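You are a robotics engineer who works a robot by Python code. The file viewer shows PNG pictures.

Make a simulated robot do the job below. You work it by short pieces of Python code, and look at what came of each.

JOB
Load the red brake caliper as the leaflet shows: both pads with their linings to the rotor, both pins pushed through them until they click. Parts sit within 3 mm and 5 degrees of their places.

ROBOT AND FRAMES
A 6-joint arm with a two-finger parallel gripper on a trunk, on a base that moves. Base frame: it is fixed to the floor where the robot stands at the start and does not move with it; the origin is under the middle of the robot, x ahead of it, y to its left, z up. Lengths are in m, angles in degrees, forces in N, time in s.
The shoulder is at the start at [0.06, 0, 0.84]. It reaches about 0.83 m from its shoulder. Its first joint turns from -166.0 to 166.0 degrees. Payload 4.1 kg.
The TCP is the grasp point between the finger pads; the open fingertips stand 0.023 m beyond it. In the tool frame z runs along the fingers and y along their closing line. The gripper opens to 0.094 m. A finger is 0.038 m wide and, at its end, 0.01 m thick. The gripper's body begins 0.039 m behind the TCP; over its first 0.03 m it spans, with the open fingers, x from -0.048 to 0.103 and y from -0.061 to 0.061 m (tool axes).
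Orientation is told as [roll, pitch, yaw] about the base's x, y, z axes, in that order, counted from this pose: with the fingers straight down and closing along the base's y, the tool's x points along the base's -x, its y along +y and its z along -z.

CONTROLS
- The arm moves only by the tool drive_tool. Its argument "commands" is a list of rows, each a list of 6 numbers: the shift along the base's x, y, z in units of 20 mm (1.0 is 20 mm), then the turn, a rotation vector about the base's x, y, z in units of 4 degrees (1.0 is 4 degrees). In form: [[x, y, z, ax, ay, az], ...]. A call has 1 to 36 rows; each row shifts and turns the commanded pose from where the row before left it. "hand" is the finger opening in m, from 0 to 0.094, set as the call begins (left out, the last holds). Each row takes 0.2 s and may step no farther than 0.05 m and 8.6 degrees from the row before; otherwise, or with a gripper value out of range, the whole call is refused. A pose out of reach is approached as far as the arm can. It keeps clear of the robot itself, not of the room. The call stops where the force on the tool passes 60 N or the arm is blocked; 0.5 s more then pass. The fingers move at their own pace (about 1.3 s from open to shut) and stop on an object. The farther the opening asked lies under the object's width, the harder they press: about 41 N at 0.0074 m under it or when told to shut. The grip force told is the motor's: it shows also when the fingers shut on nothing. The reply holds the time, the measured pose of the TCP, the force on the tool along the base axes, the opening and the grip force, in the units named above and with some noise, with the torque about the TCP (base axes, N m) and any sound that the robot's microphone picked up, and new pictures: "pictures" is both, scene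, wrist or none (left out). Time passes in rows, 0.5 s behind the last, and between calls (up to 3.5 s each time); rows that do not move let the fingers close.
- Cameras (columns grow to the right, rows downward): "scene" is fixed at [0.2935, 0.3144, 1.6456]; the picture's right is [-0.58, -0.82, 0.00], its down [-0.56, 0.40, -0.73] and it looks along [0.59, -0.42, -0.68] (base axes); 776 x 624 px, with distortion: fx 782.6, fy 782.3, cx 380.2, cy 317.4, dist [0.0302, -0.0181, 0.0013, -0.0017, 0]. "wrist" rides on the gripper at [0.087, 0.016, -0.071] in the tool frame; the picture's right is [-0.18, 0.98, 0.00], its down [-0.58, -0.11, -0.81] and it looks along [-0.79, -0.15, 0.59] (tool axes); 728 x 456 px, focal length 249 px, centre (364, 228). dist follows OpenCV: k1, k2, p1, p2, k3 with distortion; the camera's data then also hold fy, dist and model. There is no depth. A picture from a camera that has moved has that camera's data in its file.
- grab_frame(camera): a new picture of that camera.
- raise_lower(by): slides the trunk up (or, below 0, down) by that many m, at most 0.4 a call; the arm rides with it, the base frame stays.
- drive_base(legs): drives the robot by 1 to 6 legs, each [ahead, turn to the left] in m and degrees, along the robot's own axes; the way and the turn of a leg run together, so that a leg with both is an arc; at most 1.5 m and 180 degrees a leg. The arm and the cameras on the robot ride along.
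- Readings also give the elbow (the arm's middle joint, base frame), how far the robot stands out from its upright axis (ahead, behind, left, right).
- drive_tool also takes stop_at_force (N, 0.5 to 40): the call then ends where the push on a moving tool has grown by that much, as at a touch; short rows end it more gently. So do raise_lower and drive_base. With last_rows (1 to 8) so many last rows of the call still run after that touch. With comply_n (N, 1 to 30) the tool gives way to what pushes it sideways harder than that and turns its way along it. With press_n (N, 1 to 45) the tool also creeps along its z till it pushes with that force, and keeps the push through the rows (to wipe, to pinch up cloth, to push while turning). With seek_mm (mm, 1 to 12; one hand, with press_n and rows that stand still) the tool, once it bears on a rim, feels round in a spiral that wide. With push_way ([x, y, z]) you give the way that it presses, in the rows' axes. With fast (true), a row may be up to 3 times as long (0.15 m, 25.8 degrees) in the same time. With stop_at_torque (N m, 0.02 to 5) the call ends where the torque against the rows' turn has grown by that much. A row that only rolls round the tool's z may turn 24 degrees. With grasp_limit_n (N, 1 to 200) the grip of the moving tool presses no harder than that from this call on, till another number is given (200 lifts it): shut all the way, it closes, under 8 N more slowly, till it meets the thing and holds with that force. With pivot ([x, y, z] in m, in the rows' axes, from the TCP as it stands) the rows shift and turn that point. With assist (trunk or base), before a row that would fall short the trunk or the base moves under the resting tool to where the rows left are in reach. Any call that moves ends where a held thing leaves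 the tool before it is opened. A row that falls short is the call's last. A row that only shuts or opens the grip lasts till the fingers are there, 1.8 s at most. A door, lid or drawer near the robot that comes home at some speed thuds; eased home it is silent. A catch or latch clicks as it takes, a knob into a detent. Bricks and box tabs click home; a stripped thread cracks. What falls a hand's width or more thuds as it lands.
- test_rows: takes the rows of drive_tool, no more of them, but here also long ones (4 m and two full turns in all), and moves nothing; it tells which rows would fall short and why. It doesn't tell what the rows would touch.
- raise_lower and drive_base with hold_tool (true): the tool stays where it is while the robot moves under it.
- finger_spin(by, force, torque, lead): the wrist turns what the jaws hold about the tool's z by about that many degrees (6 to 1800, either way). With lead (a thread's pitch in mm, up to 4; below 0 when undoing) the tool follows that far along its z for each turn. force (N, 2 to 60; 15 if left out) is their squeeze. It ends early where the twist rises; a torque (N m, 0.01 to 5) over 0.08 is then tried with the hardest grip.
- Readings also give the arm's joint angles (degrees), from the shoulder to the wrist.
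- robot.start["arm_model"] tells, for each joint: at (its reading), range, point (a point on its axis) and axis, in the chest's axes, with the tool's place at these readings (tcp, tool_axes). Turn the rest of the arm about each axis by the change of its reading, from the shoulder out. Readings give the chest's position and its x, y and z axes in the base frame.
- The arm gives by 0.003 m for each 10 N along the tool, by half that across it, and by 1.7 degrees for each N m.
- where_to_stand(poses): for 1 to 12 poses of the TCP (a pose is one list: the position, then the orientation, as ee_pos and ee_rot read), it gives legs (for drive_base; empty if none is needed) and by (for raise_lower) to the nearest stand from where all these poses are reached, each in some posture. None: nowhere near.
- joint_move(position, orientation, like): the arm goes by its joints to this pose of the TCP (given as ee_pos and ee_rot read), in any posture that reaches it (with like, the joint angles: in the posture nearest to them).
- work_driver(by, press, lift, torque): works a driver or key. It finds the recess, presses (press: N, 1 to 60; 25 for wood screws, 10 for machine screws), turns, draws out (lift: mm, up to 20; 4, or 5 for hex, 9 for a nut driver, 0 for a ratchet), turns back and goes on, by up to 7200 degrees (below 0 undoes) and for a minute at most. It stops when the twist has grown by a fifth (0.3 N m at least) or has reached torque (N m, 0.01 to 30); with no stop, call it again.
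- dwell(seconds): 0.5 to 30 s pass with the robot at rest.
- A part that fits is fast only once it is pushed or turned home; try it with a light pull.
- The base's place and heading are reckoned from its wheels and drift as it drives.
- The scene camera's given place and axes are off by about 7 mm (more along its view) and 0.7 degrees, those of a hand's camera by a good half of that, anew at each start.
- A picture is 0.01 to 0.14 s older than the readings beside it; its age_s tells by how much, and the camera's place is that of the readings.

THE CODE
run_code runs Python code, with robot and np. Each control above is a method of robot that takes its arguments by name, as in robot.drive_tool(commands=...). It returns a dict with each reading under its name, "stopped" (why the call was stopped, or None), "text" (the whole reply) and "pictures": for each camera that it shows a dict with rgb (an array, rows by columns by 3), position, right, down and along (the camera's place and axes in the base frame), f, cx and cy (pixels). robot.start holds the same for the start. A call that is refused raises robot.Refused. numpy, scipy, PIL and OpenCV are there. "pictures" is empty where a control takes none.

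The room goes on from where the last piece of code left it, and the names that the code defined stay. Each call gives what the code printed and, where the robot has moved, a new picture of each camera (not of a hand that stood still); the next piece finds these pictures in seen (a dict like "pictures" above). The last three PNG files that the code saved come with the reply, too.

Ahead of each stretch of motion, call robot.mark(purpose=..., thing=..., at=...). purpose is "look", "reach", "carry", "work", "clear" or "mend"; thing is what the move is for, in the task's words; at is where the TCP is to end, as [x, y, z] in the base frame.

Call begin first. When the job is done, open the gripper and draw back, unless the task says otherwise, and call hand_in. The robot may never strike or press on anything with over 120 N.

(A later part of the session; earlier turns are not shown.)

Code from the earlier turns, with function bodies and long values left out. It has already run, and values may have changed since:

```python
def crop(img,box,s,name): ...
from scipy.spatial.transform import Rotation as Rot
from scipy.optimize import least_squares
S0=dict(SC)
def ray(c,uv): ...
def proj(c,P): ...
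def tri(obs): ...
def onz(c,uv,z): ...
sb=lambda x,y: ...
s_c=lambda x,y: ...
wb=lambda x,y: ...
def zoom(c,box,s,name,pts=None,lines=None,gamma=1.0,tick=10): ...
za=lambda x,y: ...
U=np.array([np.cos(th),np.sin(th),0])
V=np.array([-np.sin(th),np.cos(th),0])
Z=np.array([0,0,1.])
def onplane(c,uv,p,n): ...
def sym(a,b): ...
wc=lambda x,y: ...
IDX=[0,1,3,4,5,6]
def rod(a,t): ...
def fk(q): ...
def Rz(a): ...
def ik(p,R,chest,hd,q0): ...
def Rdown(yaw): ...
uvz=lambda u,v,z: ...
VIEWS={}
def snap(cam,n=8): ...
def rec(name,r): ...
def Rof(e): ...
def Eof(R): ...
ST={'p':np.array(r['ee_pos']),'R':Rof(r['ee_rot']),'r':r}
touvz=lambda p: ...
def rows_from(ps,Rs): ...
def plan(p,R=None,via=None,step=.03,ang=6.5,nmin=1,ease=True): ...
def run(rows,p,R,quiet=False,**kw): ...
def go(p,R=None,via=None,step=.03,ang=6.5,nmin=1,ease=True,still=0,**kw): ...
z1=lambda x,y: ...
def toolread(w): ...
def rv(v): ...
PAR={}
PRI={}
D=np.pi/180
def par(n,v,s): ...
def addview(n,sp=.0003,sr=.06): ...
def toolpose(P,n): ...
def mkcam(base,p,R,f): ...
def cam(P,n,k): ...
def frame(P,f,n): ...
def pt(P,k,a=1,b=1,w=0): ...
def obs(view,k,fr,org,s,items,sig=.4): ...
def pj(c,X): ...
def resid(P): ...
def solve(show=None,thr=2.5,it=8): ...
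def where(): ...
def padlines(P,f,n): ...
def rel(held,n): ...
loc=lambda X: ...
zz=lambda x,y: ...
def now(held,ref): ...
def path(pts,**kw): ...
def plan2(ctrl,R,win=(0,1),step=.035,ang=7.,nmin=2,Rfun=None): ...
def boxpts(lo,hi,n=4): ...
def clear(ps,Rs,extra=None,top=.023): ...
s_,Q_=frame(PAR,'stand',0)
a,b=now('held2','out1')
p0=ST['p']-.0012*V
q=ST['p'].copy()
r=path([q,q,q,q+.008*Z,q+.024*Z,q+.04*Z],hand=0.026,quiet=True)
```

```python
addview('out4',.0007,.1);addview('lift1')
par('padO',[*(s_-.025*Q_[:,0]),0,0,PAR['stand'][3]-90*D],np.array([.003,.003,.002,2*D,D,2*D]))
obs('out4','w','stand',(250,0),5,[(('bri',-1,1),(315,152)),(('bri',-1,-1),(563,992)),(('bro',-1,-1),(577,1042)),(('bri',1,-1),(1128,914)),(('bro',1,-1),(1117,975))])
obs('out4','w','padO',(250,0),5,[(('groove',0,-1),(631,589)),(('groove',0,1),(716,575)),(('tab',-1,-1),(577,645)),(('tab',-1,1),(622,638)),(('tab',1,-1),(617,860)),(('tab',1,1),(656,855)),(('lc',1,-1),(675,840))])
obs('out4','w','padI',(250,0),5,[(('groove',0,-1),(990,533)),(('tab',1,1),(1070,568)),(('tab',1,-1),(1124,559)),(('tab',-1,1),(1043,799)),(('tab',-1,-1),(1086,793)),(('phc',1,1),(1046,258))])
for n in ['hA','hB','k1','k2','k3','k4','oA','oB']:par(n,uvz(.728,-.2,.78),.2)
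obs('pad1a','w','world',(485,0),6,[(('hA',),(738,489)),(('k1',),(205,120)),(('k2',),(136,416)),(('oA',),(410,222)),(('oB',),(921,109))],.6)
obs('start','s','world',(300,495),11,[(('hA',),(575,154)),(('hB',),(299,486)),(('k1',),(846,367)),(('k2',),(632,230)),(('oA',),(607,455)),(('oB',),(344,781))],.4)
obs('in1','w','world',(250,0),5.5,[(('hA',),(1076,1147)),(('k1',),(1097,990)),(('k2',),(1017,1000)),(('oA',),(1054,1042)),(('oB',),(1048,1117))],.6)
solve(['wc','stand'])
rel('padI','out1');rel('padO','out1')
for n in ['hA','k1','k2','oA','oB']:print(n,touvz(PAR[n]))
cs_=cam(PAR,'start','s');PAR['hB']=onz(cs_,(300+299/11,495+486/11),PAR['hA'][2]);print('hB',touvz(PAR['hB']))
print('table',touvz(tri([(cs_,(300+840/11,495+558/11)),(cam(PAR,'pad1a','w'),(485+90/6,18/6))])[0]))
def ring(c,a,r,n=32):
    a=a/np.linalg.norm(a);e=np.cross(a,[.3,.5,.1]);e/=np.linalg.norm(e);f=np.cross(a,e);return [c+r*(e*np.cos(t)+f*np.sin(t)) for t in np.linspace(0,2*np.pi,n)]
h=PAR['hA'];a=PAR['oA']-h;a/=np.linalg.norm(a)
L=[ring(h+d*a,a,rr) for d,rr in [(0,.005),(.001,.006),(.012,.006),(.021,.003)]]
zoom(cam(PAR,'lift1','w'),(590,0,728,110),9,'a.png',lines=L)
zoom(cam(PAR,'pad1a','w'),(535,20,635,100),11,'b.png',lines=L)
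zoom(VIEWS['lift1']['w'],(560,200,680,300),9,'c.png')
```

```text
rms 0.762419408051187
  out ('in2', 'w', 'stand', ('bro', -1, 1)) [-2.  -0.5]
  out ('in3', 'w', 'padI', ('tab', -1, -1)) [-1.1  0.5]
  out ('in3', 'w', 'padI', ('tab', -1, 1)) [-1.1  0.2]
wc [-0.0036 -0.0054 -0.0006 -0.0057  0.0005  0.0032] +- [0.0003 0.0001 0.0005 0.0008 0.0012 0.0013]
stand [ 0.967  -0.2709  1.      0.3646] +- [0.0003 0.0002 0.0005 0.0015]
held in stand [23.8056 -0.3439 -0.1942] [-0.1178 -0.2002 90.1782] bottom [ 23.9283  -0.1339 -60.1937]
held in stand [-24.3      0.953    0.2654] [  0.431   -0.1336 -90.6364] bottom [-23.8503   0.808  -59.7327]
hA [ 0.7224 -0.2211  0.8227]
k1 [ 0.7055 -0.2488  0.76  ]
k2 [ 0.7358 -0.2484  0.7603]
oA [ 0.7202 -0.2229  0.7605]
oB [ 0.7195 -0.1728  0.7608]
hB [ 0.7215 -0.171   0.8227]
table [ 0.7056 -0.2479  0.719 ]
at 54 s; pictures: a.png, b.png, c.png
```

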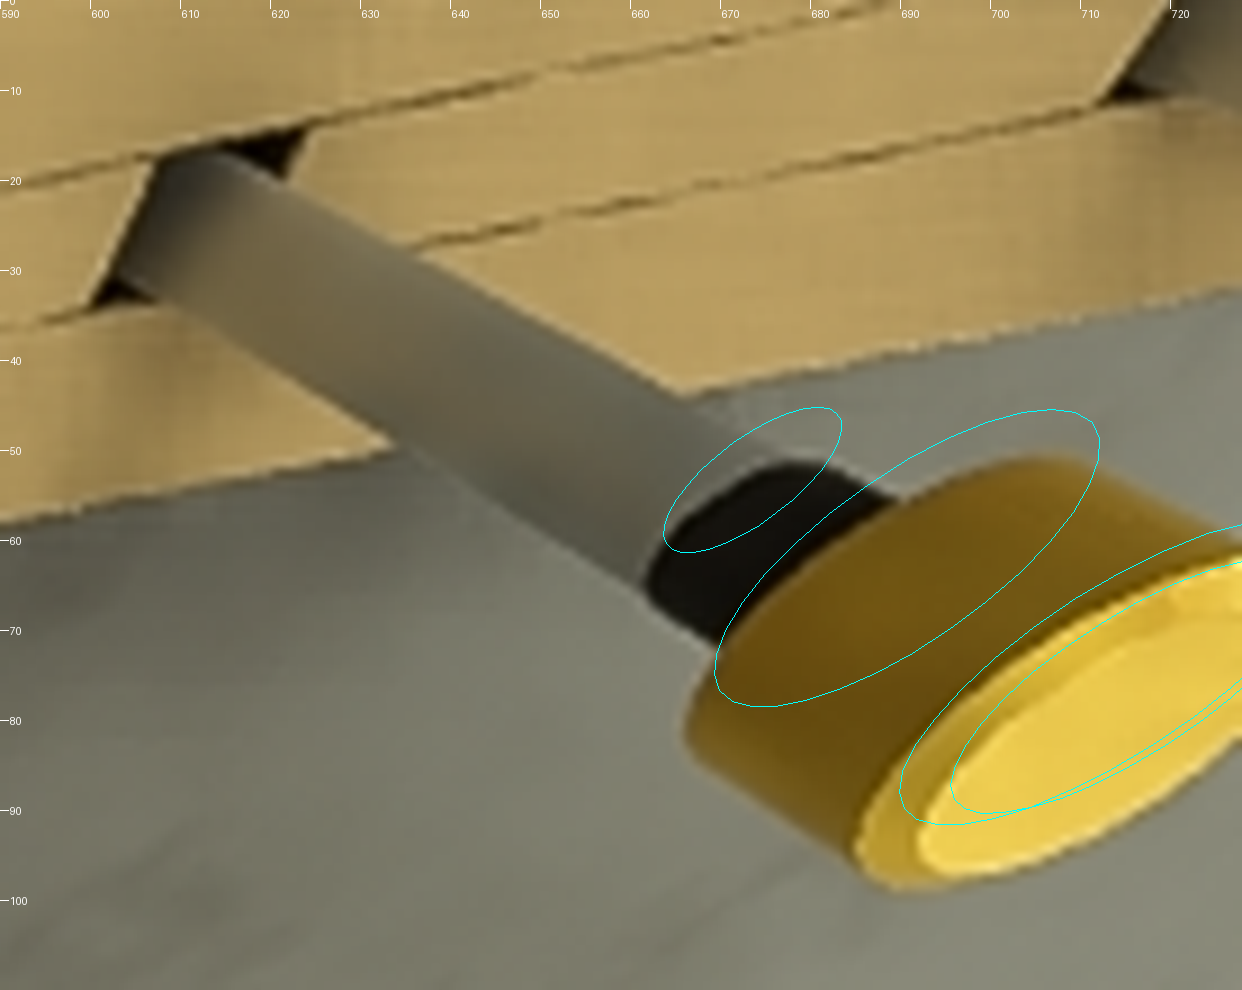

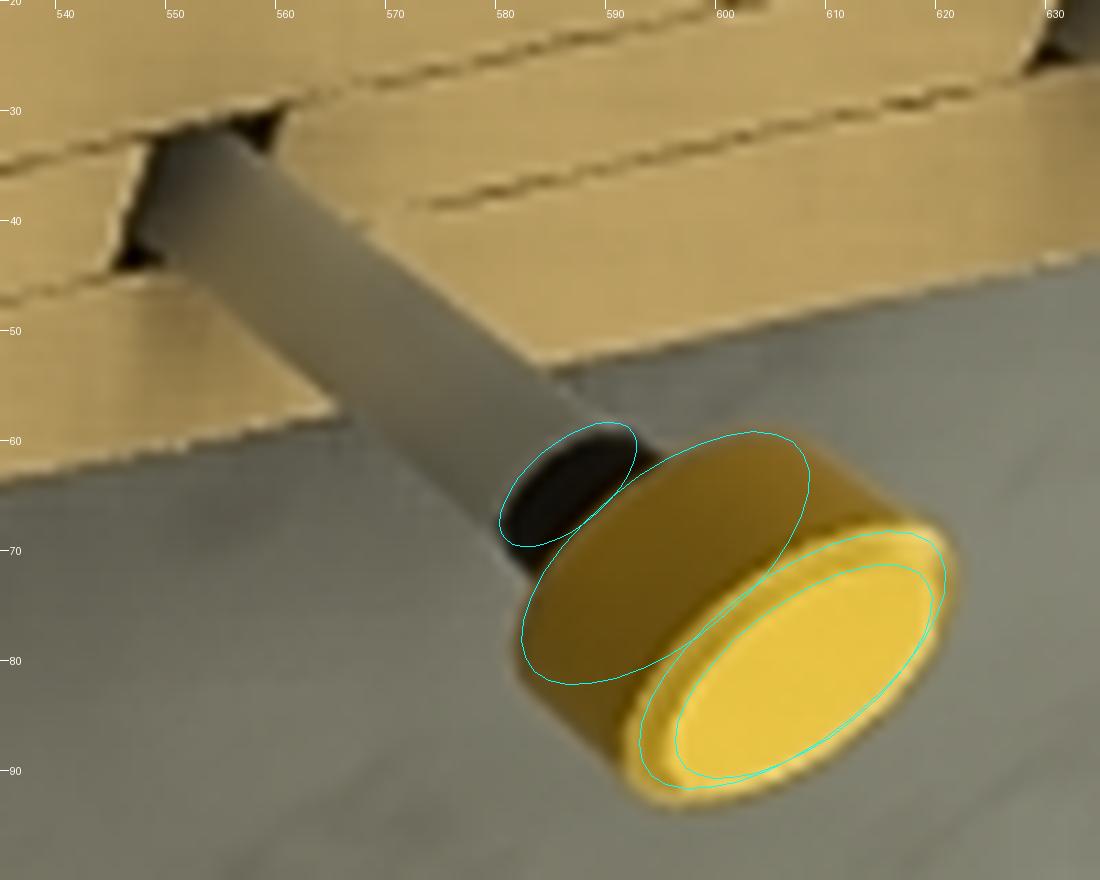

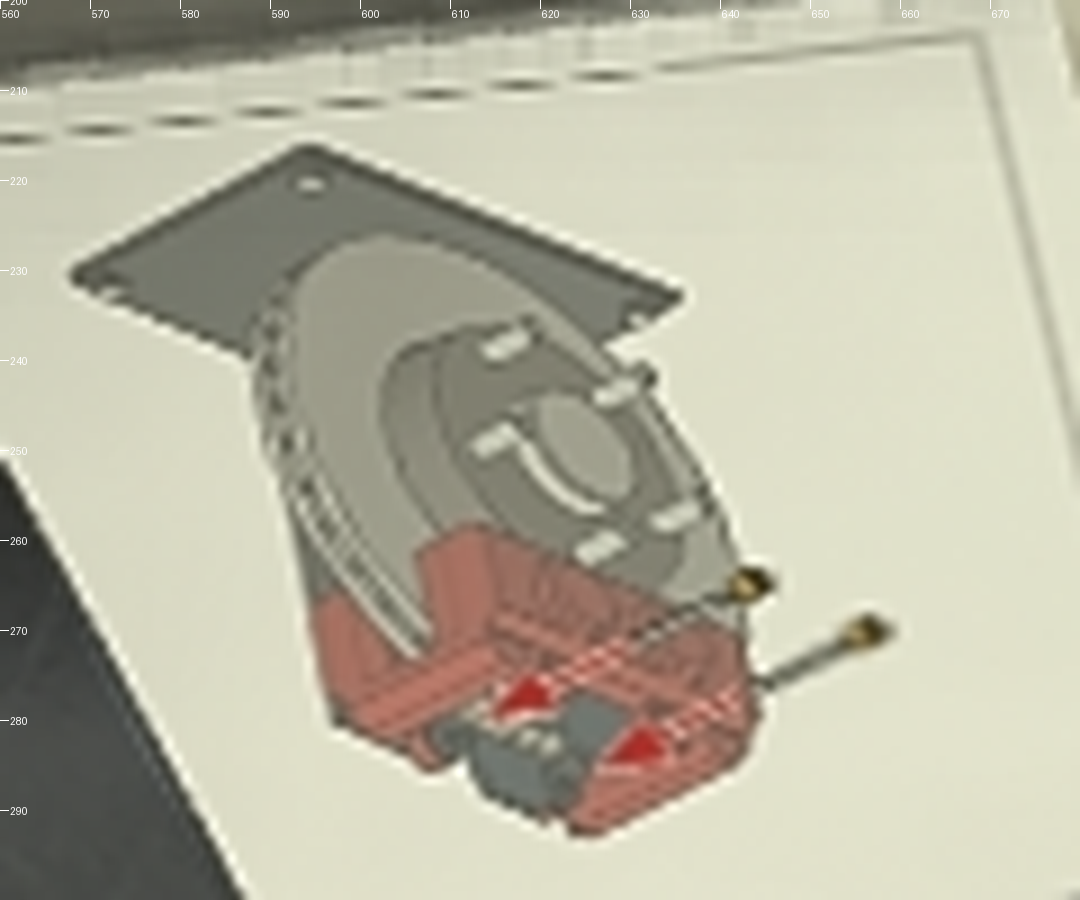

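```python
Rpk=rod(U,-1.6*D)@Rdown(-69.2);print(touvz(Rpk[:,2]),touvz(Rpk[:,0]))
def pickpose(h,o):
    hh=uvz(o@U+.0003,h@V,h[2]);return hh-Rpk@np.array([-.0095,0,.0135])
gA=pickpose(PAR['hA'],PAR['oA']);print(touvz(gA))
rows,ps,Rs=plan2([uvz(.76,-.42,1.11),gA+.2*Z,gA+.03*Z],Rpk,step=.04)
print(len(rows),clear(ps,Rs),robot.test_rows(commands=rows)['text'])
robot.mark(purpose='reach',thing='first pin',at=list(gA))
r=run(rows+[[0.]*6],ps[-1],Rs[-1],quiet=True);where();rec('pinA1',r);addview('pinA1',.0008,.1);print(r['joint angles'])
def pinrings(h,o):
    a=o-h;a/=np.linalg.norm(a);return [ring(h+d*a,a,rr) for d,rr in [(0,.0055),(.001,.0065),(.012,.0065),(.021,.003),(.062,.003)]]
zoom(cam(PAR,'pinA1','w'),(290,0,460,200),6.5,'a.png',lines=pinrings(PAR['hA'],PAR['oA'])+pinrings(PAR['hB'],PAR['oB']))
```

```text
[-0.     -0.0279 -0.9996] [-0.0105  0.9996 -0.0279]
[ 0.7204 -0.2112  0.836 ]
15 [19, 22, 28, 44, 49, 71, 87, 102, 124, 149, 161, 175, 188, 200, 204, 204] every row is in reach
stopped None uvz [ 0.7218 -0.2097  0.8666] err mm [1.3425 1.4802 0.6237] rot err [-0.252   0.1004 -0.1057] F uvz [0.4046 0.8101 0.1   ]
cam-read uvz [ 0.7218 -0.2104  0.8664] err mm [1.3828 0.7838 0.4356] rot err [-0.1681  0.0607 -0.2272]
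[-76.0, 44.2, 0.0, 101.0, -2.8, 35.6, 112.7]
at 58 s; pictures: scene, wrist, a.png
```

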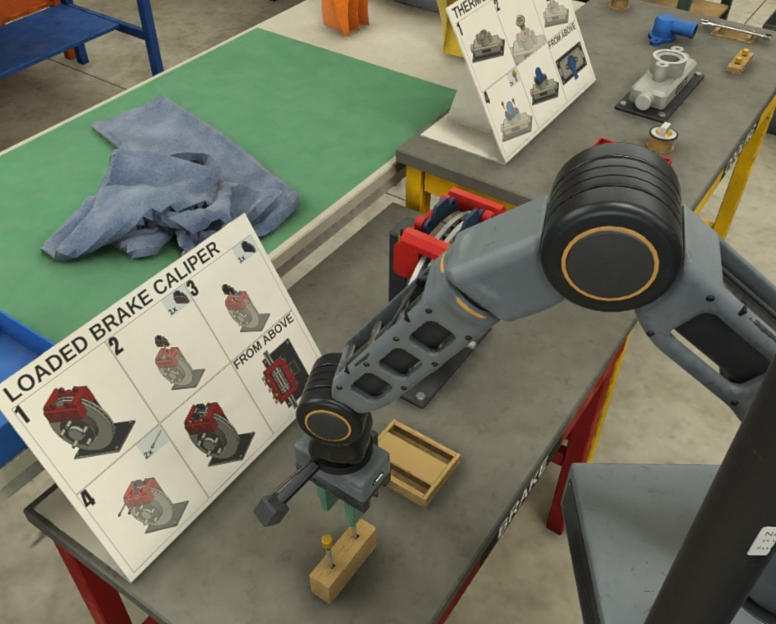

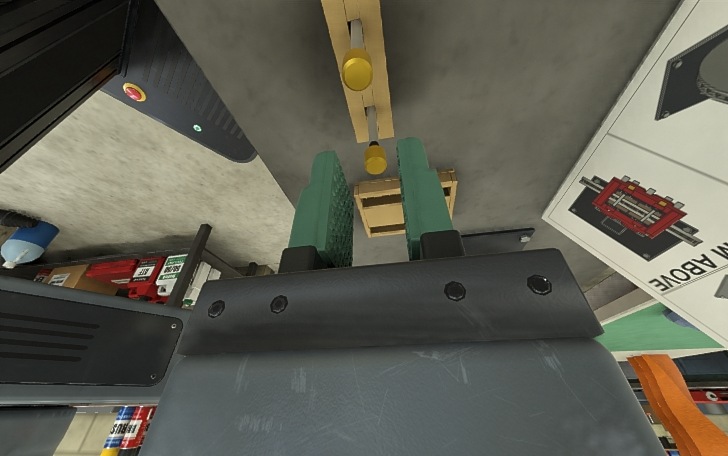

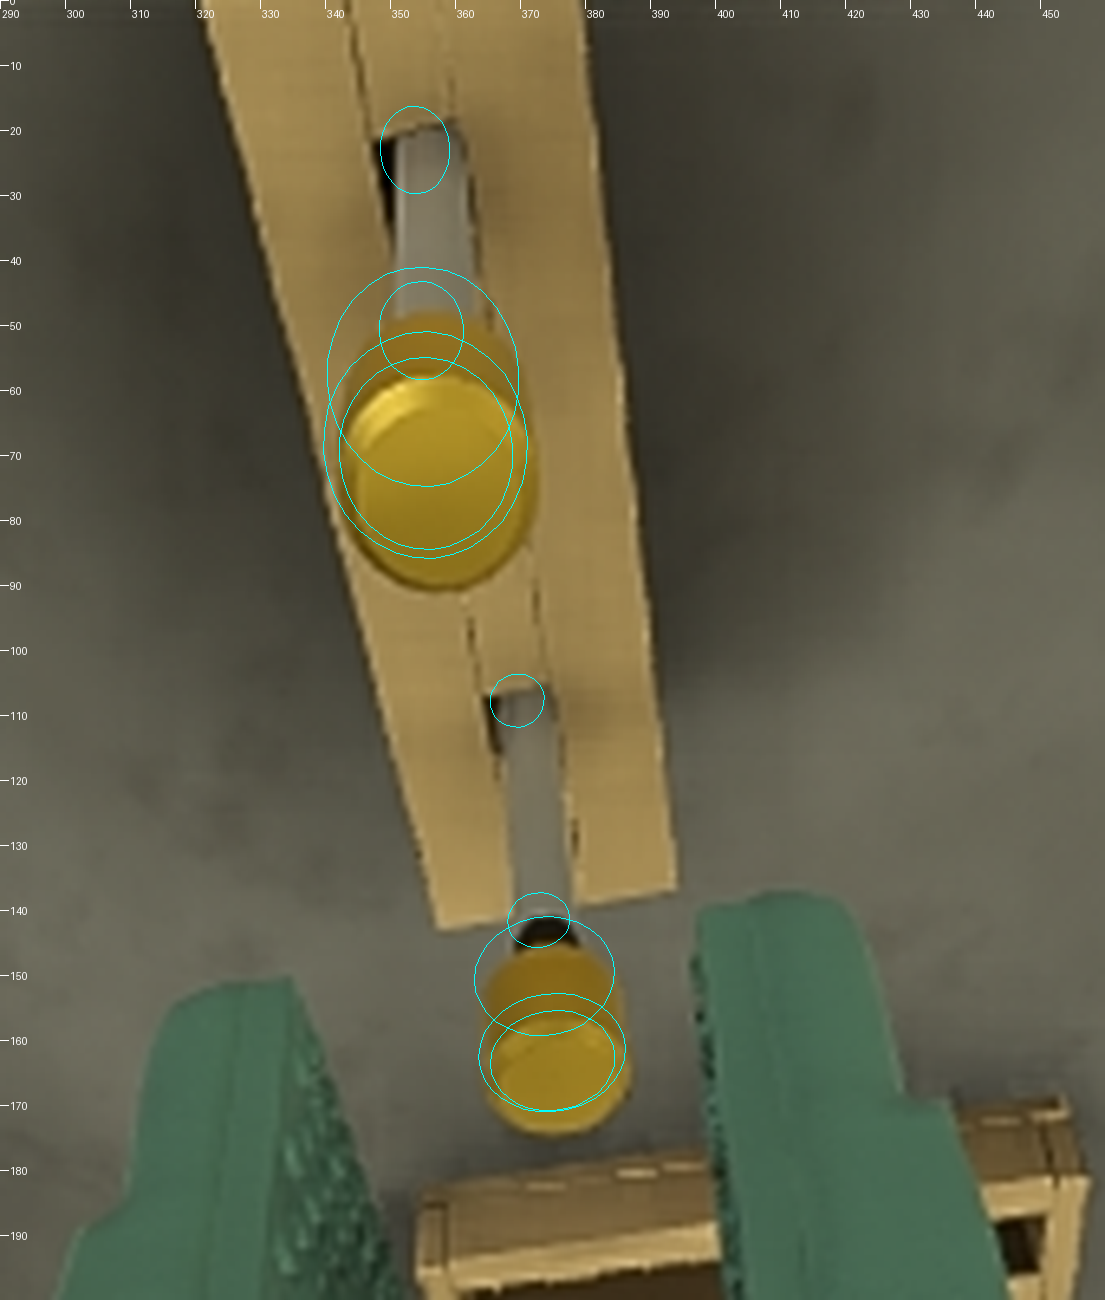

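```python
obs('pinA1','w','world',(290,0),6.5,[(('hA',),(557,1083)),(('hB',),(440,490)),(('oA',),(522,722)),(('oB',),(421,178)),(('k1',),(438,931)),(('k2',),(679,889))],.5)
for k in PRI:
    if k.startswith('v_'):PRI[k]=(np.zeros(6),np.array([.0009]*3+[.1*D]*3))
solve(['wc','stand','v_pinA1','v_pad1a','v_pad1b','v_pass1'],it=5)
for n in ['hA','hB','k1','k2','oA','oB']:print(n,touvz(PAR[n]))
gA=pickpose(PAR['hA'],PAR['oA']);print(touvz(gA),touvz(toolpose(PAR,'pinA1')[0]),touvz(ST['p']),touvz(PAR['stand'][:3]))
```

```text
rms 0.7382279754175525
  out ('in2', 'w', 'stand', ('bro', -1, 1)) [-1.9 -0.4]
  out ('in3', 'w', 'padI', ('tab', -1, -1)) [-1.1  0.5]
  out ('in3', 'w', 'padI', ('tab', -1, 1)) [-1.1  0.2]
wc [-0.0039 -0.0054 -0.0002 -0.0054  0.0001  0.0035] +- [0.0003 0.0001 0.0005 0.0008 0.0014 0.0015]
stand [ 0.9668 -0.2709  0.9999  0.3647] +- [0.0003 0.0003 0.0006 0.0018]
v_pinA1 [-0.0002  0.0008 -0.0007  0.0004  0.0001 -0.    ] +- [0.0006 0.0006 0.0007 0.0017 0.0017 0.0017]
v_pad1a [-0.0004 -0.0007 -0.0006 -0.0011  0.     -0.0003] +- [0.0004 0.0004 0.0004 0.0012 0.0013 0.001 ]
v_pad1b [ 0.0009 -0.0007  0.0007  0.0015  0.0004 -0.0005] +- [0.0004 0.0004 0.0005 0.0014 0.0015 0.0012]
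v_pass1 [-0.0005  0.0005  0.0001 -0.0006 -0.0002  0.0006] +- [0.0004 0.0004 0.0004 0.0011 0.0012 0.0012]
hA [ 0.7225 -0.2221  0.8228]
hB [ 0.7221 -0.1725  0.8219]
k1 [ 0.7057 -0.2498  0.7604]
k2 [ 0.736  -0.2494  0.7605]
oA [ 0.7204 -0.2242  0.7609]
oB [ 0.7198 -0.174   0.7608]
[ 0.7206 -0.2123  0.836 ] [ 0.7219 -0.2096  0.8658] [ 0.7204 -0.2112  0.866 ] [ 0.8138 -0.5881  0.9999]
at 58 s; pictures: none, as the robot has not moved
```

```python
ST['p']=ST['p']+uvz(.001,.001,0)
r=go(gA,step=.01,nmin=5,quiet=True);where();rec('pinA2',r);addview('pinA2',.0009,.1)
zoom(cam(PAR,'pinA2','w'),(290,20,460,230),6.5,'a.png',lines=[ring(PAR['hA'],Z,.0055)])
```

```text
stopped None uvz [ 0.7219 -0.213   0.8356] err mm [ 1.2538 -0.6866 -0.3976] rot err [-0.2874  0.1939 -0.1086] F uvz [-0.0097 -0.3161  0.1   ]
cam-read uvz [ 0.7216 -0.2124  0.8347] err mm [ 1.0236 -0.1152 -1.3222] rot err [-0.2681  0.034  -0.1778]
at 59 s; pictures: scene, wrist, a.png
```

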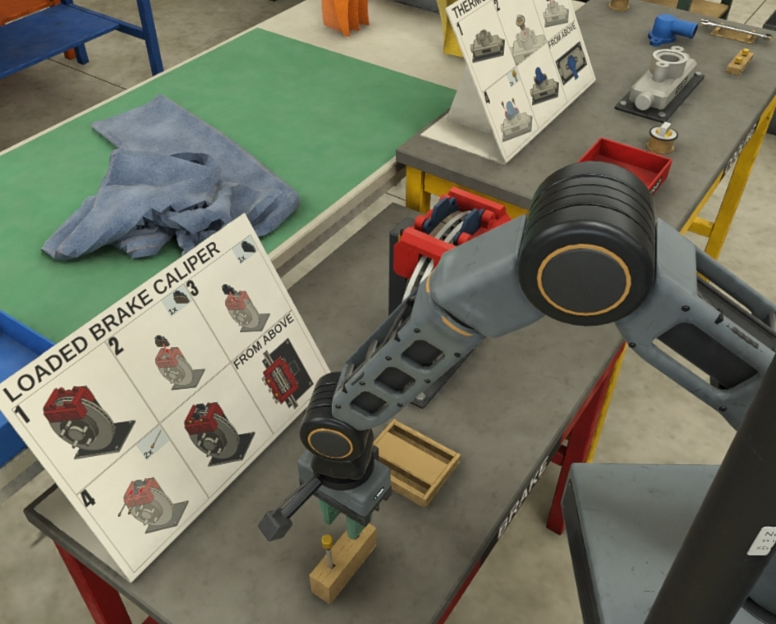

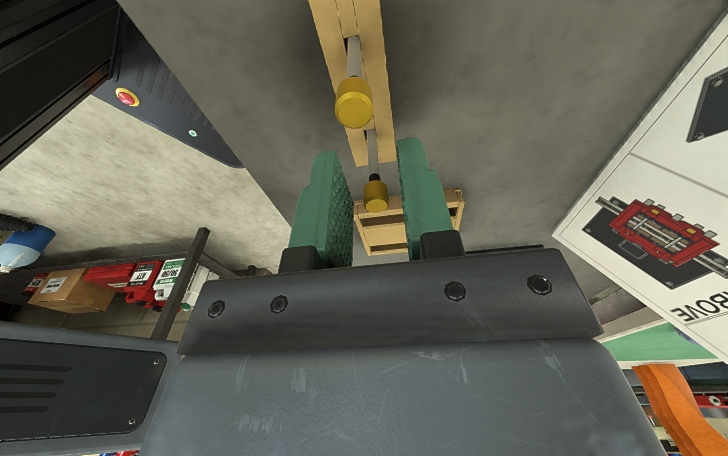

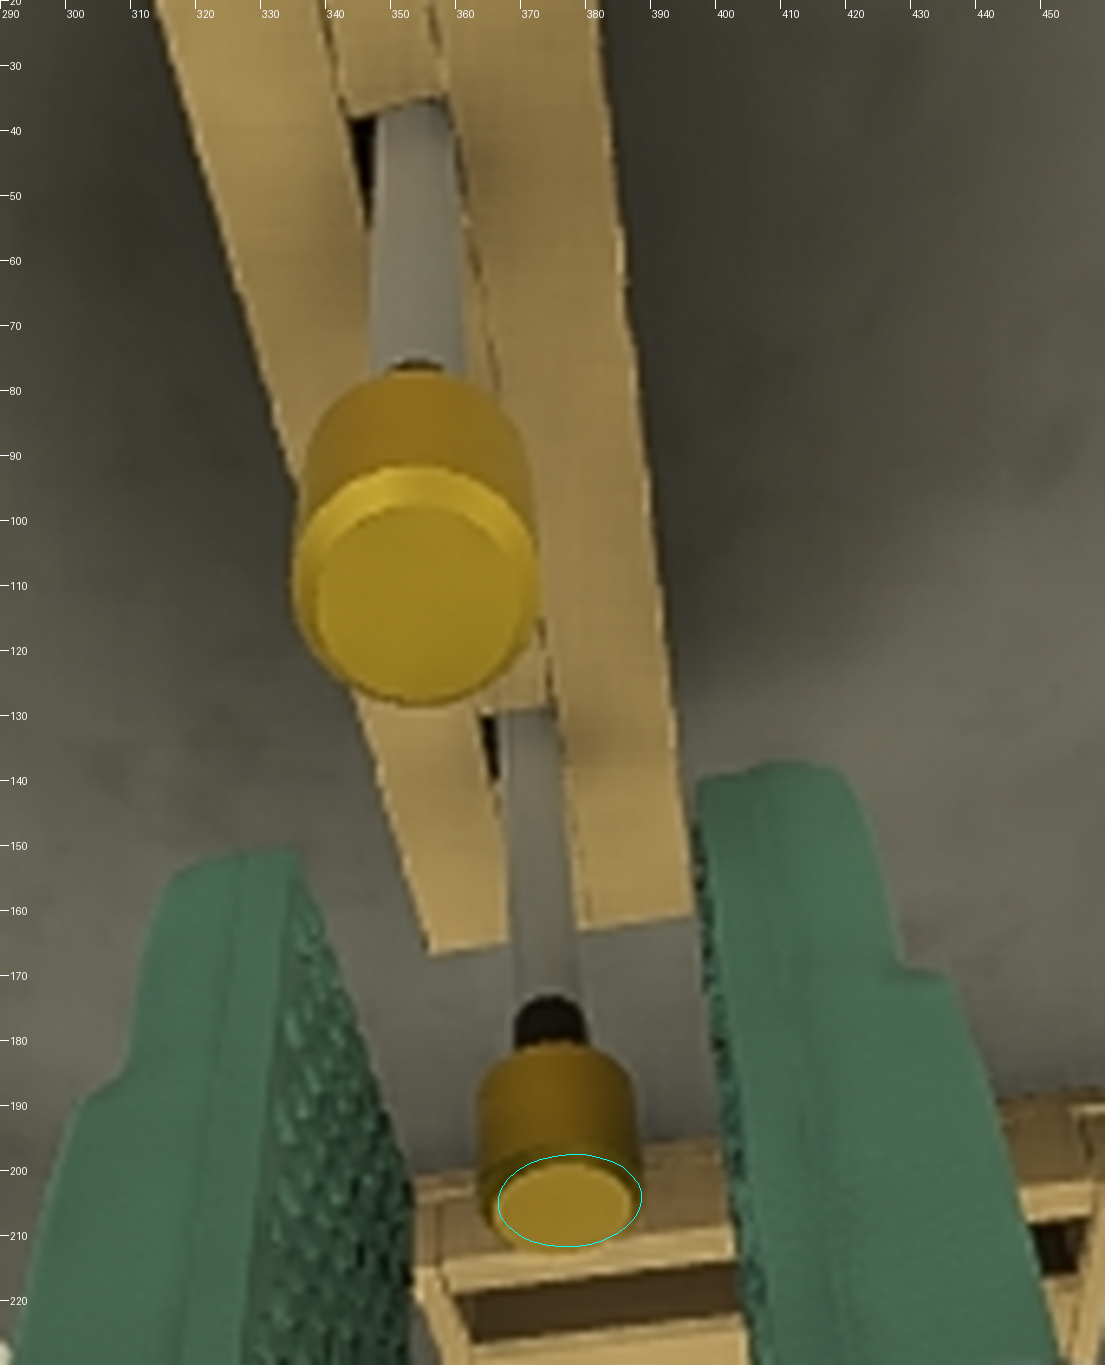

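```python
r=go(ST['p']-.0012*U+.001*Z,hand=0.0,still=3,quiet=True);print(r['width'],r['gripper_force'],r['ft_torque'])
robot.mark(purpose='carry',thing='first pin',at=list(uvz(.650,-.622,1.0095)))
r=go(ST['p']-.06*Rpk[:,2],step=.014,nmin=5);where();rec('pinA3',r);addview('pinA3',.0009,.1)
zoom(cam(PAR,'pinA3','w'),(330,90,420,225),9,'a.png')
zoom(cam(PAR,'pinA3','s'),(300,460,390,580),10,'b.png')
```

```text
stopped None uvz [ 0.7204 -0.2147  0.8366] err mm [ 0.9433 -2.4751 -0.3976] rot err [-0.252   0.1004 -0.1057] F uvz [0.5923 0.7411 0.2   ]
0.0112 41.1 [-0.04, 0.0, 0.0]
time: 61.8
ee_pos: [0.749, 0.0499, 0.8966]
ee_rot: [-0.3, -1.8, -69.3]
force: [-0.1, -0.6, 1.0]
ft_torque: [-0.02, 0.01, -0.03]
width: 0.0111
gripper_force: 41.1
joint angles: [-75.8, 40.0, 0.0, 102.1, -2.6, 38.7, 112.3]
elbow: [0.5683, -0.1004, 1.3192]
joints allow a turn about the tool's z of: [60.0, -280.0]
trunk travel left (down, up): [-0.531, 0.059]
robot x, y, heading: [0.3474, -0.214, -34.8]
stands out: [0.264, 0.263, 0.539, 0.268]
chest position: [0.3473, -0.2139, 1.1011]
chest axes: [[0.8199, -0.5725, 0.0], [0.5725, 0.8199, -0.0002], [0.0001, 0.0002, 1.0]]
stopped None uvz [ 0.7202 -0.2118  0.8966] err mm [ 0.7494 -1.2021 -0.3742] rot err [-0.2874  0.1939 -0.1086] F uvz [-0.301  -0.5286  1.    ]
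cam-read uvz [ 0.7194 -0.211   0.8958] err mm [-0.0532 -0.3675 -1.1848] rot err [-0.2941  0.1299 -0.2517]
at 62 s; pictures: scene, wrist, a.png, b.png
```

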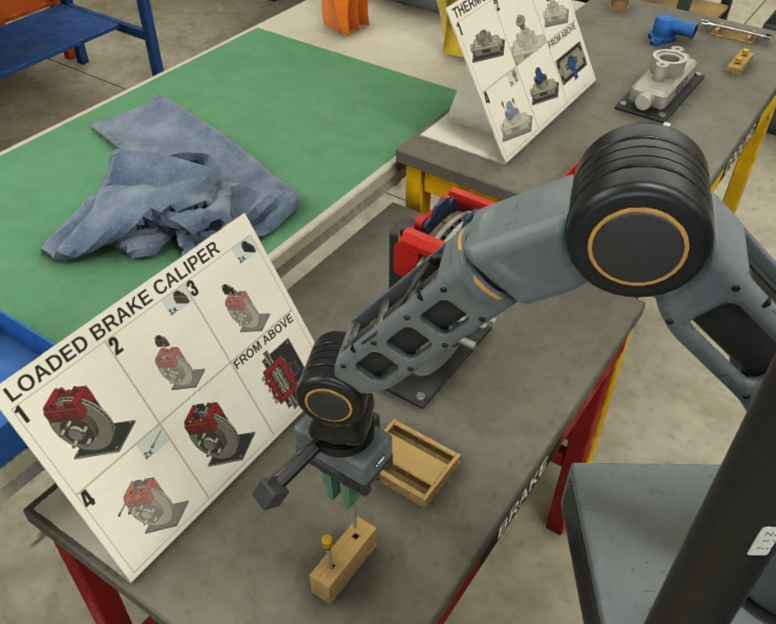

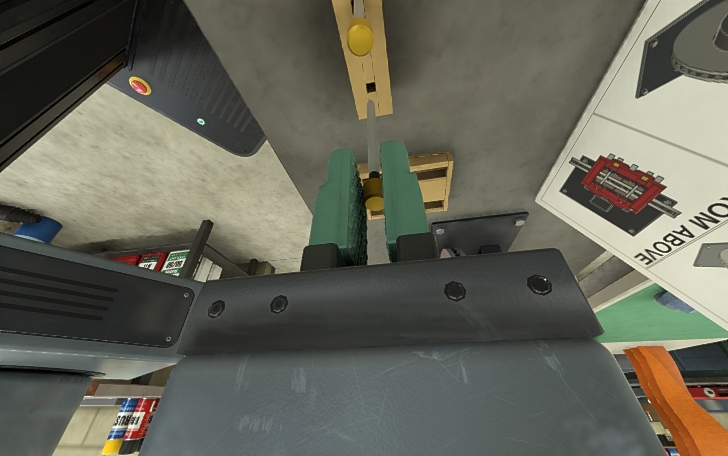

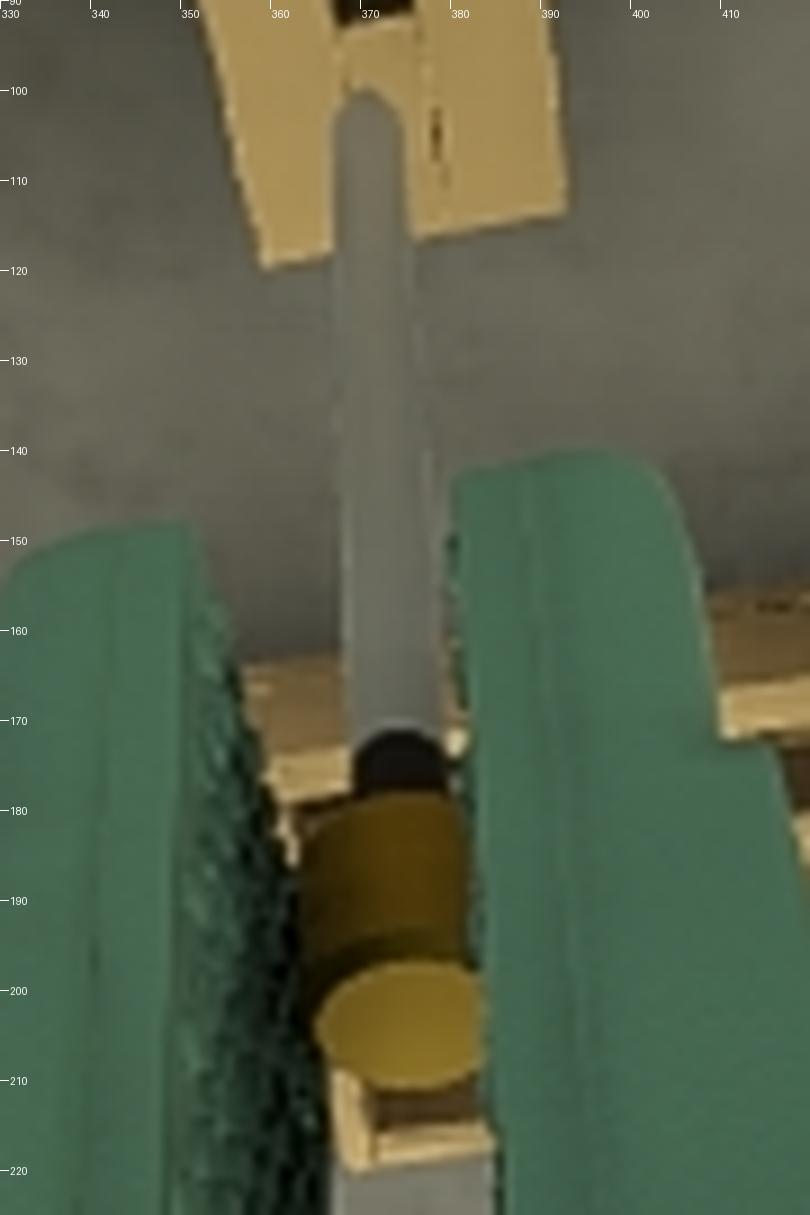

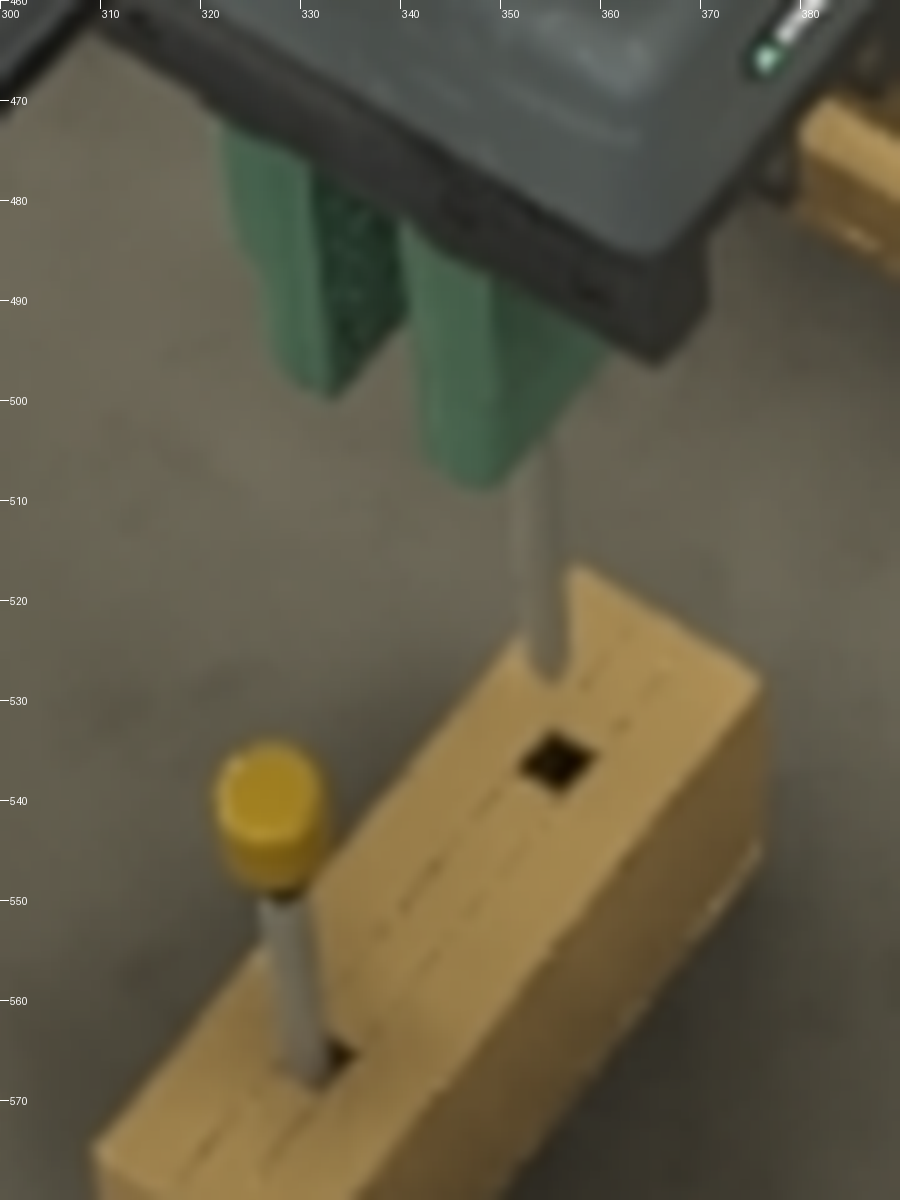

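```python
par('tipA',[-.0095,0,.111],.01);par('hdA',[-.0095,0,.0135],np.array([.001,.0003,.001]))
obs('pinA2','w','world',(290,20),6.5,[(('hA',),(565,1206)),(('hB',),(420,608)),(('k1',),(431,955))],.5)
obs('pinA3','w','tool',(330,90),9,[(('tipA',),(369,120)),(('hdA',),(412,1026))])
obs('pinA3','s','tool',(300,460),10,[(('tipA',),(550,665)),(('rail',1,-1),(657,368)),(('fing',1,1,.0112),(335,402))],.5)
obs('pinA3','w','world',(330,90),9,[(('k1',),(262,271)),(('k2',),(570,214))])
solve(['tipA','hdA','v_pinA3','v_pinA2'],it=4)
def qnow(): return np.array(ST['r']['joint angles'])[IDX]
def chest(): return np.array(ST['r']['chest position']),np.degrees(np.arctan2(ST['r']['chest axes'][0][1],ST['r']['chest axes'][0][0]))
def fkw(q):
    c,h=chest();a,b=fk(q);return c+Rz(h)@a,Rz(h)@b
def plan3(ctrl,R,qseed,win=(0,1),step=.035,ang=7.):
    c,h=chest();q0,_=ik(ST['p'],ST['R'],c,h,qnow());q1,e=ik(ctrl[-1],R,c,h,qseed);print(q0.round(),q1.round(),e)
    ctrl=[ST['p']]+[np.array(x) for x in ctrl]
    def bez(s):
        c=ctrl
        while len(c)>1:c=[a*(1-s)+b*s for a,b in zip(c,c[1:])]
        return c[0]
    def at(s,qa):
        x=np.clip((s-win[0])/(win[1]-win[0]),0,1);x=x*x*(3-2*x);qw=q0[3:]+(q1[3:]-q0[3:])*x;p=bez(s)
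        qa=least_squares(lambda a:fkw(np.r_[a,qw])[0]-p,qa,method='lm').x;return np.r_[qa,qw]
    S=np.linspace(0,1,80);Q=[q0]
    for s in S[1:]:Q.append(at(s,Q[-1][:3]))
    P=np.array([bez(s) for s in S]);RR=[fkw(q)[1] for q in Q]
    da=np.array([Rot.from_matrix(b@a.T).magnitude()/D for a,b in zip(RR,RR[1:])])
    L=np.r_[0,np.cumsum(np.max([np.linalg.norm(np.diff(P,axis=0),axis=1)/step,da/ang,np.abs(np.diff(Q,axis=0)).max(1)/9],0))]
    n=int(np.ceil(L[-1]+1.8));wt=np.ones(n);wt[0]=wt[-1]=.35;wt[1]=wt[-2]=.75
    ss=np.interp(np.r_[0,np.cumsum(wt)]/wt.sum()*L[-1],L,S);Q=[q0]
    for s in ss[1:]:Q.append(at(s,Q[-1][:3]))
    ps=[bez(s) for s in ss];Rs=[ST['R']]+[fkw(q)[1] for q in Q[1:-1]]+[R]
    return rows_from(ps,Rs),ps,Rs,Q
s_,Q_=frame(PAR,'stand',0);A_,B_=Q_[:,0],Q_[:,1]
Rh=np.c_[Z,np.cross(A_,Z),A_]
tgt=s_+Q_@[-.0413-.014,-.0321,0]-Rh@PAR['tipA'];print(touvz(tgt))
rows,ps,Rs,Q=plan3([uvz(.715,-.215,1.03),uvz(.64,-.42,1.015),tgt],Rh,[15,35,140,130,85,5],win=(.08,1))
for p,R,q in zip(ps,Rs,Q):print(touvz(p),touvz(p+R@PAR['tipA']),touvz(p-.177*R[:,2]),q.round())
PINP=boxpts([-.012,-.003,.02],[-.007,.003,.115],5)
print(len(rows),clear(ps,Rs,PINP),robot.test_rows(commands=rows)['text'])
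```

```text
rms 0.7242359019860426
  out ('in2', 'w', 'stand', ('bro', -1, 1)) [-1.8 -0.4]
tipA [-0.0088 -0.0002  0.1108] +- [0.0009 0.0003 0.0018]
hdA [-0.0096 -0.0001  0.0133] +- [0.0008 0.0002 0.0007]
v_pinA3 [ 0.0008  0.0002  0.      0.0007 -0.      0.0002] +- [0.0005 0.0005 0.0007 0.0016 0.0016 0.0017]
v_pinA2 [-0.      0.0006  0.0001 -0.0003  0.     -0.0003] +- [0.0004 0.0006 0.0007 0.0017 0.0017 0.0017]
[ 0.6481 -0.6224  1.0087]
[-76.  40. 102.  -2.  38. 112.] [ -1.  36. 133. 125.  84.   9.] 1.4142135309385407e-09
[ 0.7194 -0.2106  0.897 ] [ 0.7193 -0.2225  0.7865] [ 0.7194 -0.2057  1.0739] [-76.  40. 102.  -2.  38. 112.]
[ 0.7188 -0.2116  0.909 ] [ 0.7204 -0.2228  0.7984] [ 0.716  -0.2077  1.0859] [-76.  38. 103.  -2.  38. 112.]
[ 0.7159 -0.2182  0.9337] [ 0.7206 -0.228   0.8231] [ 0.7082 -0.2166  1.1105] [-75.  33. 106.  -2.  39. 112.]
[ 0.7092 -0.2366  0.9612] [ 0.7116 -0.2393  0.8502] [ 0.7042 -0.2463  1.1379] [-72.  28. 109.   4.  41. 107.]
[ 0.7031 -0.2552  0.9762] [ 0.7007 -0.2476  0.8654] [ 0.7047 -0.2811  1.1513] [-67.  25. 110.  12.  44. 100.]
[ 0.698  -0.2717  0.9852] [ 0.6923 -0.253   0.8758] [ 0.7041 -0.3149  1.1568] [-63.  24. 112.  20.  46.  94.]
[ 0.6935 -0.287   0.9916] [ 0.6862 -0.257   0.8848] [ 0.7012 -0.3479  1.1576] [-58.  23. 113.  27.  49.  88.]
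[ 0.6894 -0.3017  0.9963] [ 0.6826 -0.2604  0.8934] [ 0.6955 -0.3798  1.1551] [-54.  22. 114.  34.  51.  82.]
[ 0.6856 -0.3159  1.    ] [ 0.6814 -0.2639  0.9019] [ 0.687  -0.4101  1.1499] [-49.  22. 116.  41.  54.  77.]
[ 0.6821 -0.3298  1.0029] [ 0.6823 -0.2682  0.9105] [ 0.6758 -0.4383  1.1427] [-45.  22. 118.  47.  56.  72.]
[ 0.6787 -0.3436  1.0053] [ 0.6851 -0.2736  0.9192] [ 0.6621 -0.4641  1.1338] [-41.  22. 120.  53.  58.  67.]
[ 0.6756 -0.3573  1.0072] [ 0.6896 -0.2806  0.928 ] [ 0.6463 -0.4871  1.1239] [-37.  22. 122.  59.  60.  62.]
[ 0.6726 -0.371   1.0087] [ 0.6955 -0.2896  0.9367] [ 0.6289 -0.5071  1.1131] [-33.  23. 124.  65.  62.  57.]
[ 0.6697 -0.385   1.0099] [ 0.7024 -0.3008  0.9452] [ 0.6103 -0.524   1.102 ] [-30.  23. 126.  71.  64.  53.]
[ 0.6669 -0.3993  1.0109] [ 0.71   -0.3145  0.9534] [ 0.591  -0.5377  1.0909] [-26.  24. 128.  77.  66.  48.]
[ 0.6642 -0.414   1.0116] [ 0.718  -0.331   0.9611] [ 0.5717 -0.5485  1.08  ] [-23.  24. 131.  82.  68.  44.]
[ 0.6615 -0.4295  1.0122] [ 0.7259 -0.3503  0.9682] [ 0.5527 -0.5567  1.0697] [-20.  25. 133.  88.  70.  39.]
[ 0.659  -0.4458  1.0125] [ 0.7334 -0.3725  0.9746] [ 0.5347 -0.5626  1.06  ] [-17.  26. 135.  93.  72.  35.]
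[ 0.6565 -0.4632  1.0126] [ 0.7402 -0.3977  0.9802] [ 0.5182 -0.5668  1.0511] [-15.  27. 137.  99.  74.  30.]
[ 0.6541 -0.4821  1.0125] [ 0.746 -0.426  0.985] [ 0.5037 -0.5702  1.0431] [-12.  28. 138. 104.  76.  26.]
[ 0.6519 -0.5026  1.0123] [ 0.7506 -0.4571  0.989 ] [ 0.4915 -0.5736  1.0358] [-10.  29. 139. 109.  78.  22.]
[ 0.65   -0.5256  1.0118] [ 0.754  -0.4916  0.9923] [ 0.4819 -0.5783  1.0289] [ -8.  30. 139. 114.  80.  18.]
[ 0.6484 -0.5521  1.011 ] [ 0.7561 -0.53    0.9952] [ 0.475  -0.5861  1.0222] [ -6.  32. 139. 119.  82.  14.]
[ 0.6475 -0.5846  1.0099] [ 0.7575 -0.5742  0.9978] [ 0.4713 -0.6003  1.0153] [ -4.  34. 137. 123.  83.  11.]
[ 0.6477 -0.6104  1.0091] [ 0.7583 -0.6066  0.9993] [ 0.4708 -0.616   1.0106] [ -2.  35. 134. 125.  83.   9.]
[ 0.6481 -0.6224  1.0087] [ 0.7588 -0.6209  0.9999] [ 0.4711 -0.6247  1.0087] [ -1.  36. 133. 125.  84.   9.]
25 [205, 204, 197, 178, 159, 143, 130, 120, 108, 93, 86, 86, 89, 88, 86, 81, 81, 86, 75, 60, 47, 21, 0, 0, 0, 0] every row is in reach
at 62 s; pictures: scene, wrist
```

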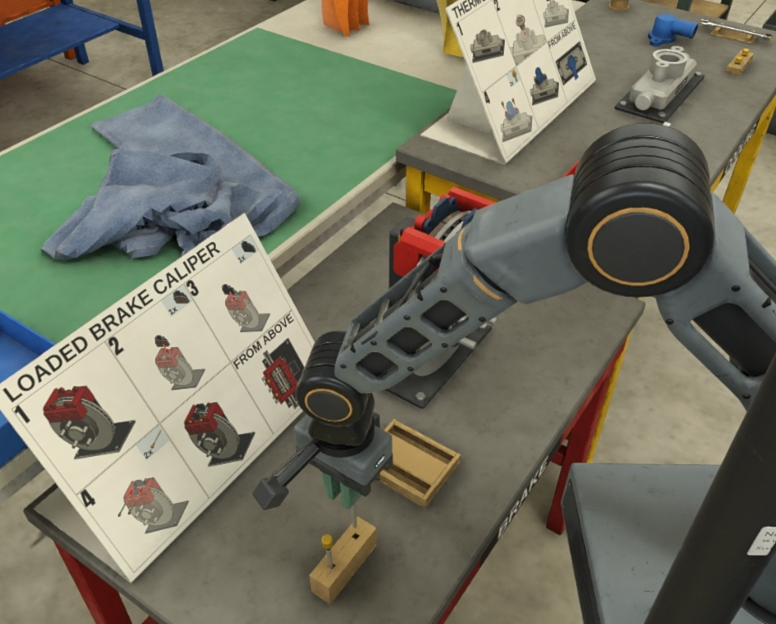

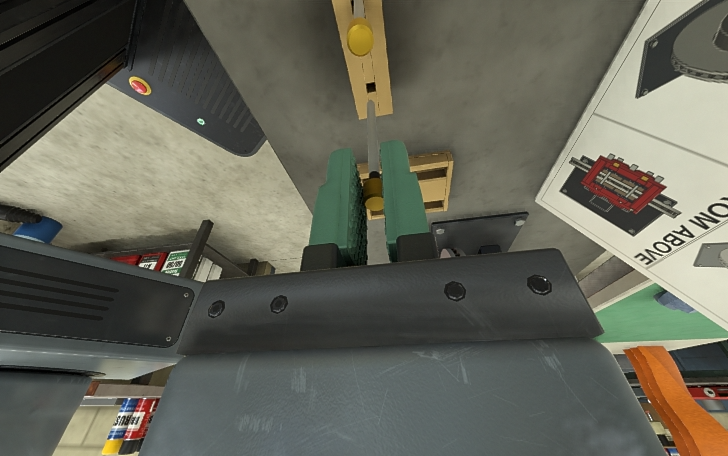

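```python
tgt=s_+Q_@[-.0413-.018,-.0321,0]-Rh@PAR['tipA']
rows,ps,Rs,Q=plan3([uvz(.715,-.215,1.01),uvz(.64,-.36,1.02),uvz(.605,-.60,1.012),tgt],Rh,[15,35,140,130,85,5],win=(.06,.93),ang=7.5)
print(len(rows),clear(ps,Rs,PINP),np.max(Q,0).round());t=robot.test_rows(commands=rows)['text'];print(t)
if 'every row' in t and np.max(Q,0)[2]<145.5:
    r=run(rows+[[0.]*6]*2,ps[-1],Rs[-1]);where();rec('hA1',r);addview('hA1',.0015,.15)
    zoom(cam(PAR,'hA1','w'),(280,30,440,230),6.5,'a.png',gamma=.8)
    zoom(cam(PAR,'hA1','s'),(440,180,660,320),6.5,'b.png',gamma=.8)
```

```text
[-76.  40. 102.  -2.  38. 112.] [ -0.  36. 133. 124.  84.   9.] 1.414213584828927e-09
24 [205, 204, 197, 177, 156, 139, 127, 117, 101, 94, 96, 95, 94, 88, 87, 92, 89, 84, 71, 43, 17, 14, 11, 5, 0] [ -0.  40. 141. 124.  84. 112.]
every row is in reach
time: 67.1
ee_pos: [0.8192, -0.3625, 1.0067]
ee_rot: [163.2, 89.8, 4.3]
force: [-0.2, 0.0, -1.0]
mean force: [-0.17, -0.5, -0.41]
ft_torque: [-0.05, 0.04, 0.03]
width: 0.0111
gripper_force: 41.0
joint angles: [-0.4, 36.5, 0.0, 132.8, 123.9, 84.2, 8.8]
elbow: [0.5743, -0.3696, 1.33]
joints allow a turn about the tool's z of: [160.0, -180.0]
trunk travel left (down, up): [-0.531, 0.059]
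robot x, y, heading: [0.3474, -0.214, -34.8]
stands out: [0.498, 0.263, 0.276, 0.268]
chest position: [0.3471, -0.2139, 1.1011]
chest axes: [[0.8199, -0.5725, 0.0002], [0.5725, 0.8199, -0.0001], [-0.0001, 0.0002, 1.0]]
stopped None uvz [ 0.6436 -0.6231  1.0067] err mm [-0.4328 -0.5748 -1.9966] rot err [ 0.0147 -0.1995  0.1735] F uvz [-0.1877  0.0691 -1.    ]
cam-read uvz [ 0.6434 -0.6208  1.0044] err mm [-0.6352  1.7378 -4.2577] rot err [ 0.0679 -0.1836  0.0806]
at 67 s; pictures: scene, wrist, a.png, b.png
```

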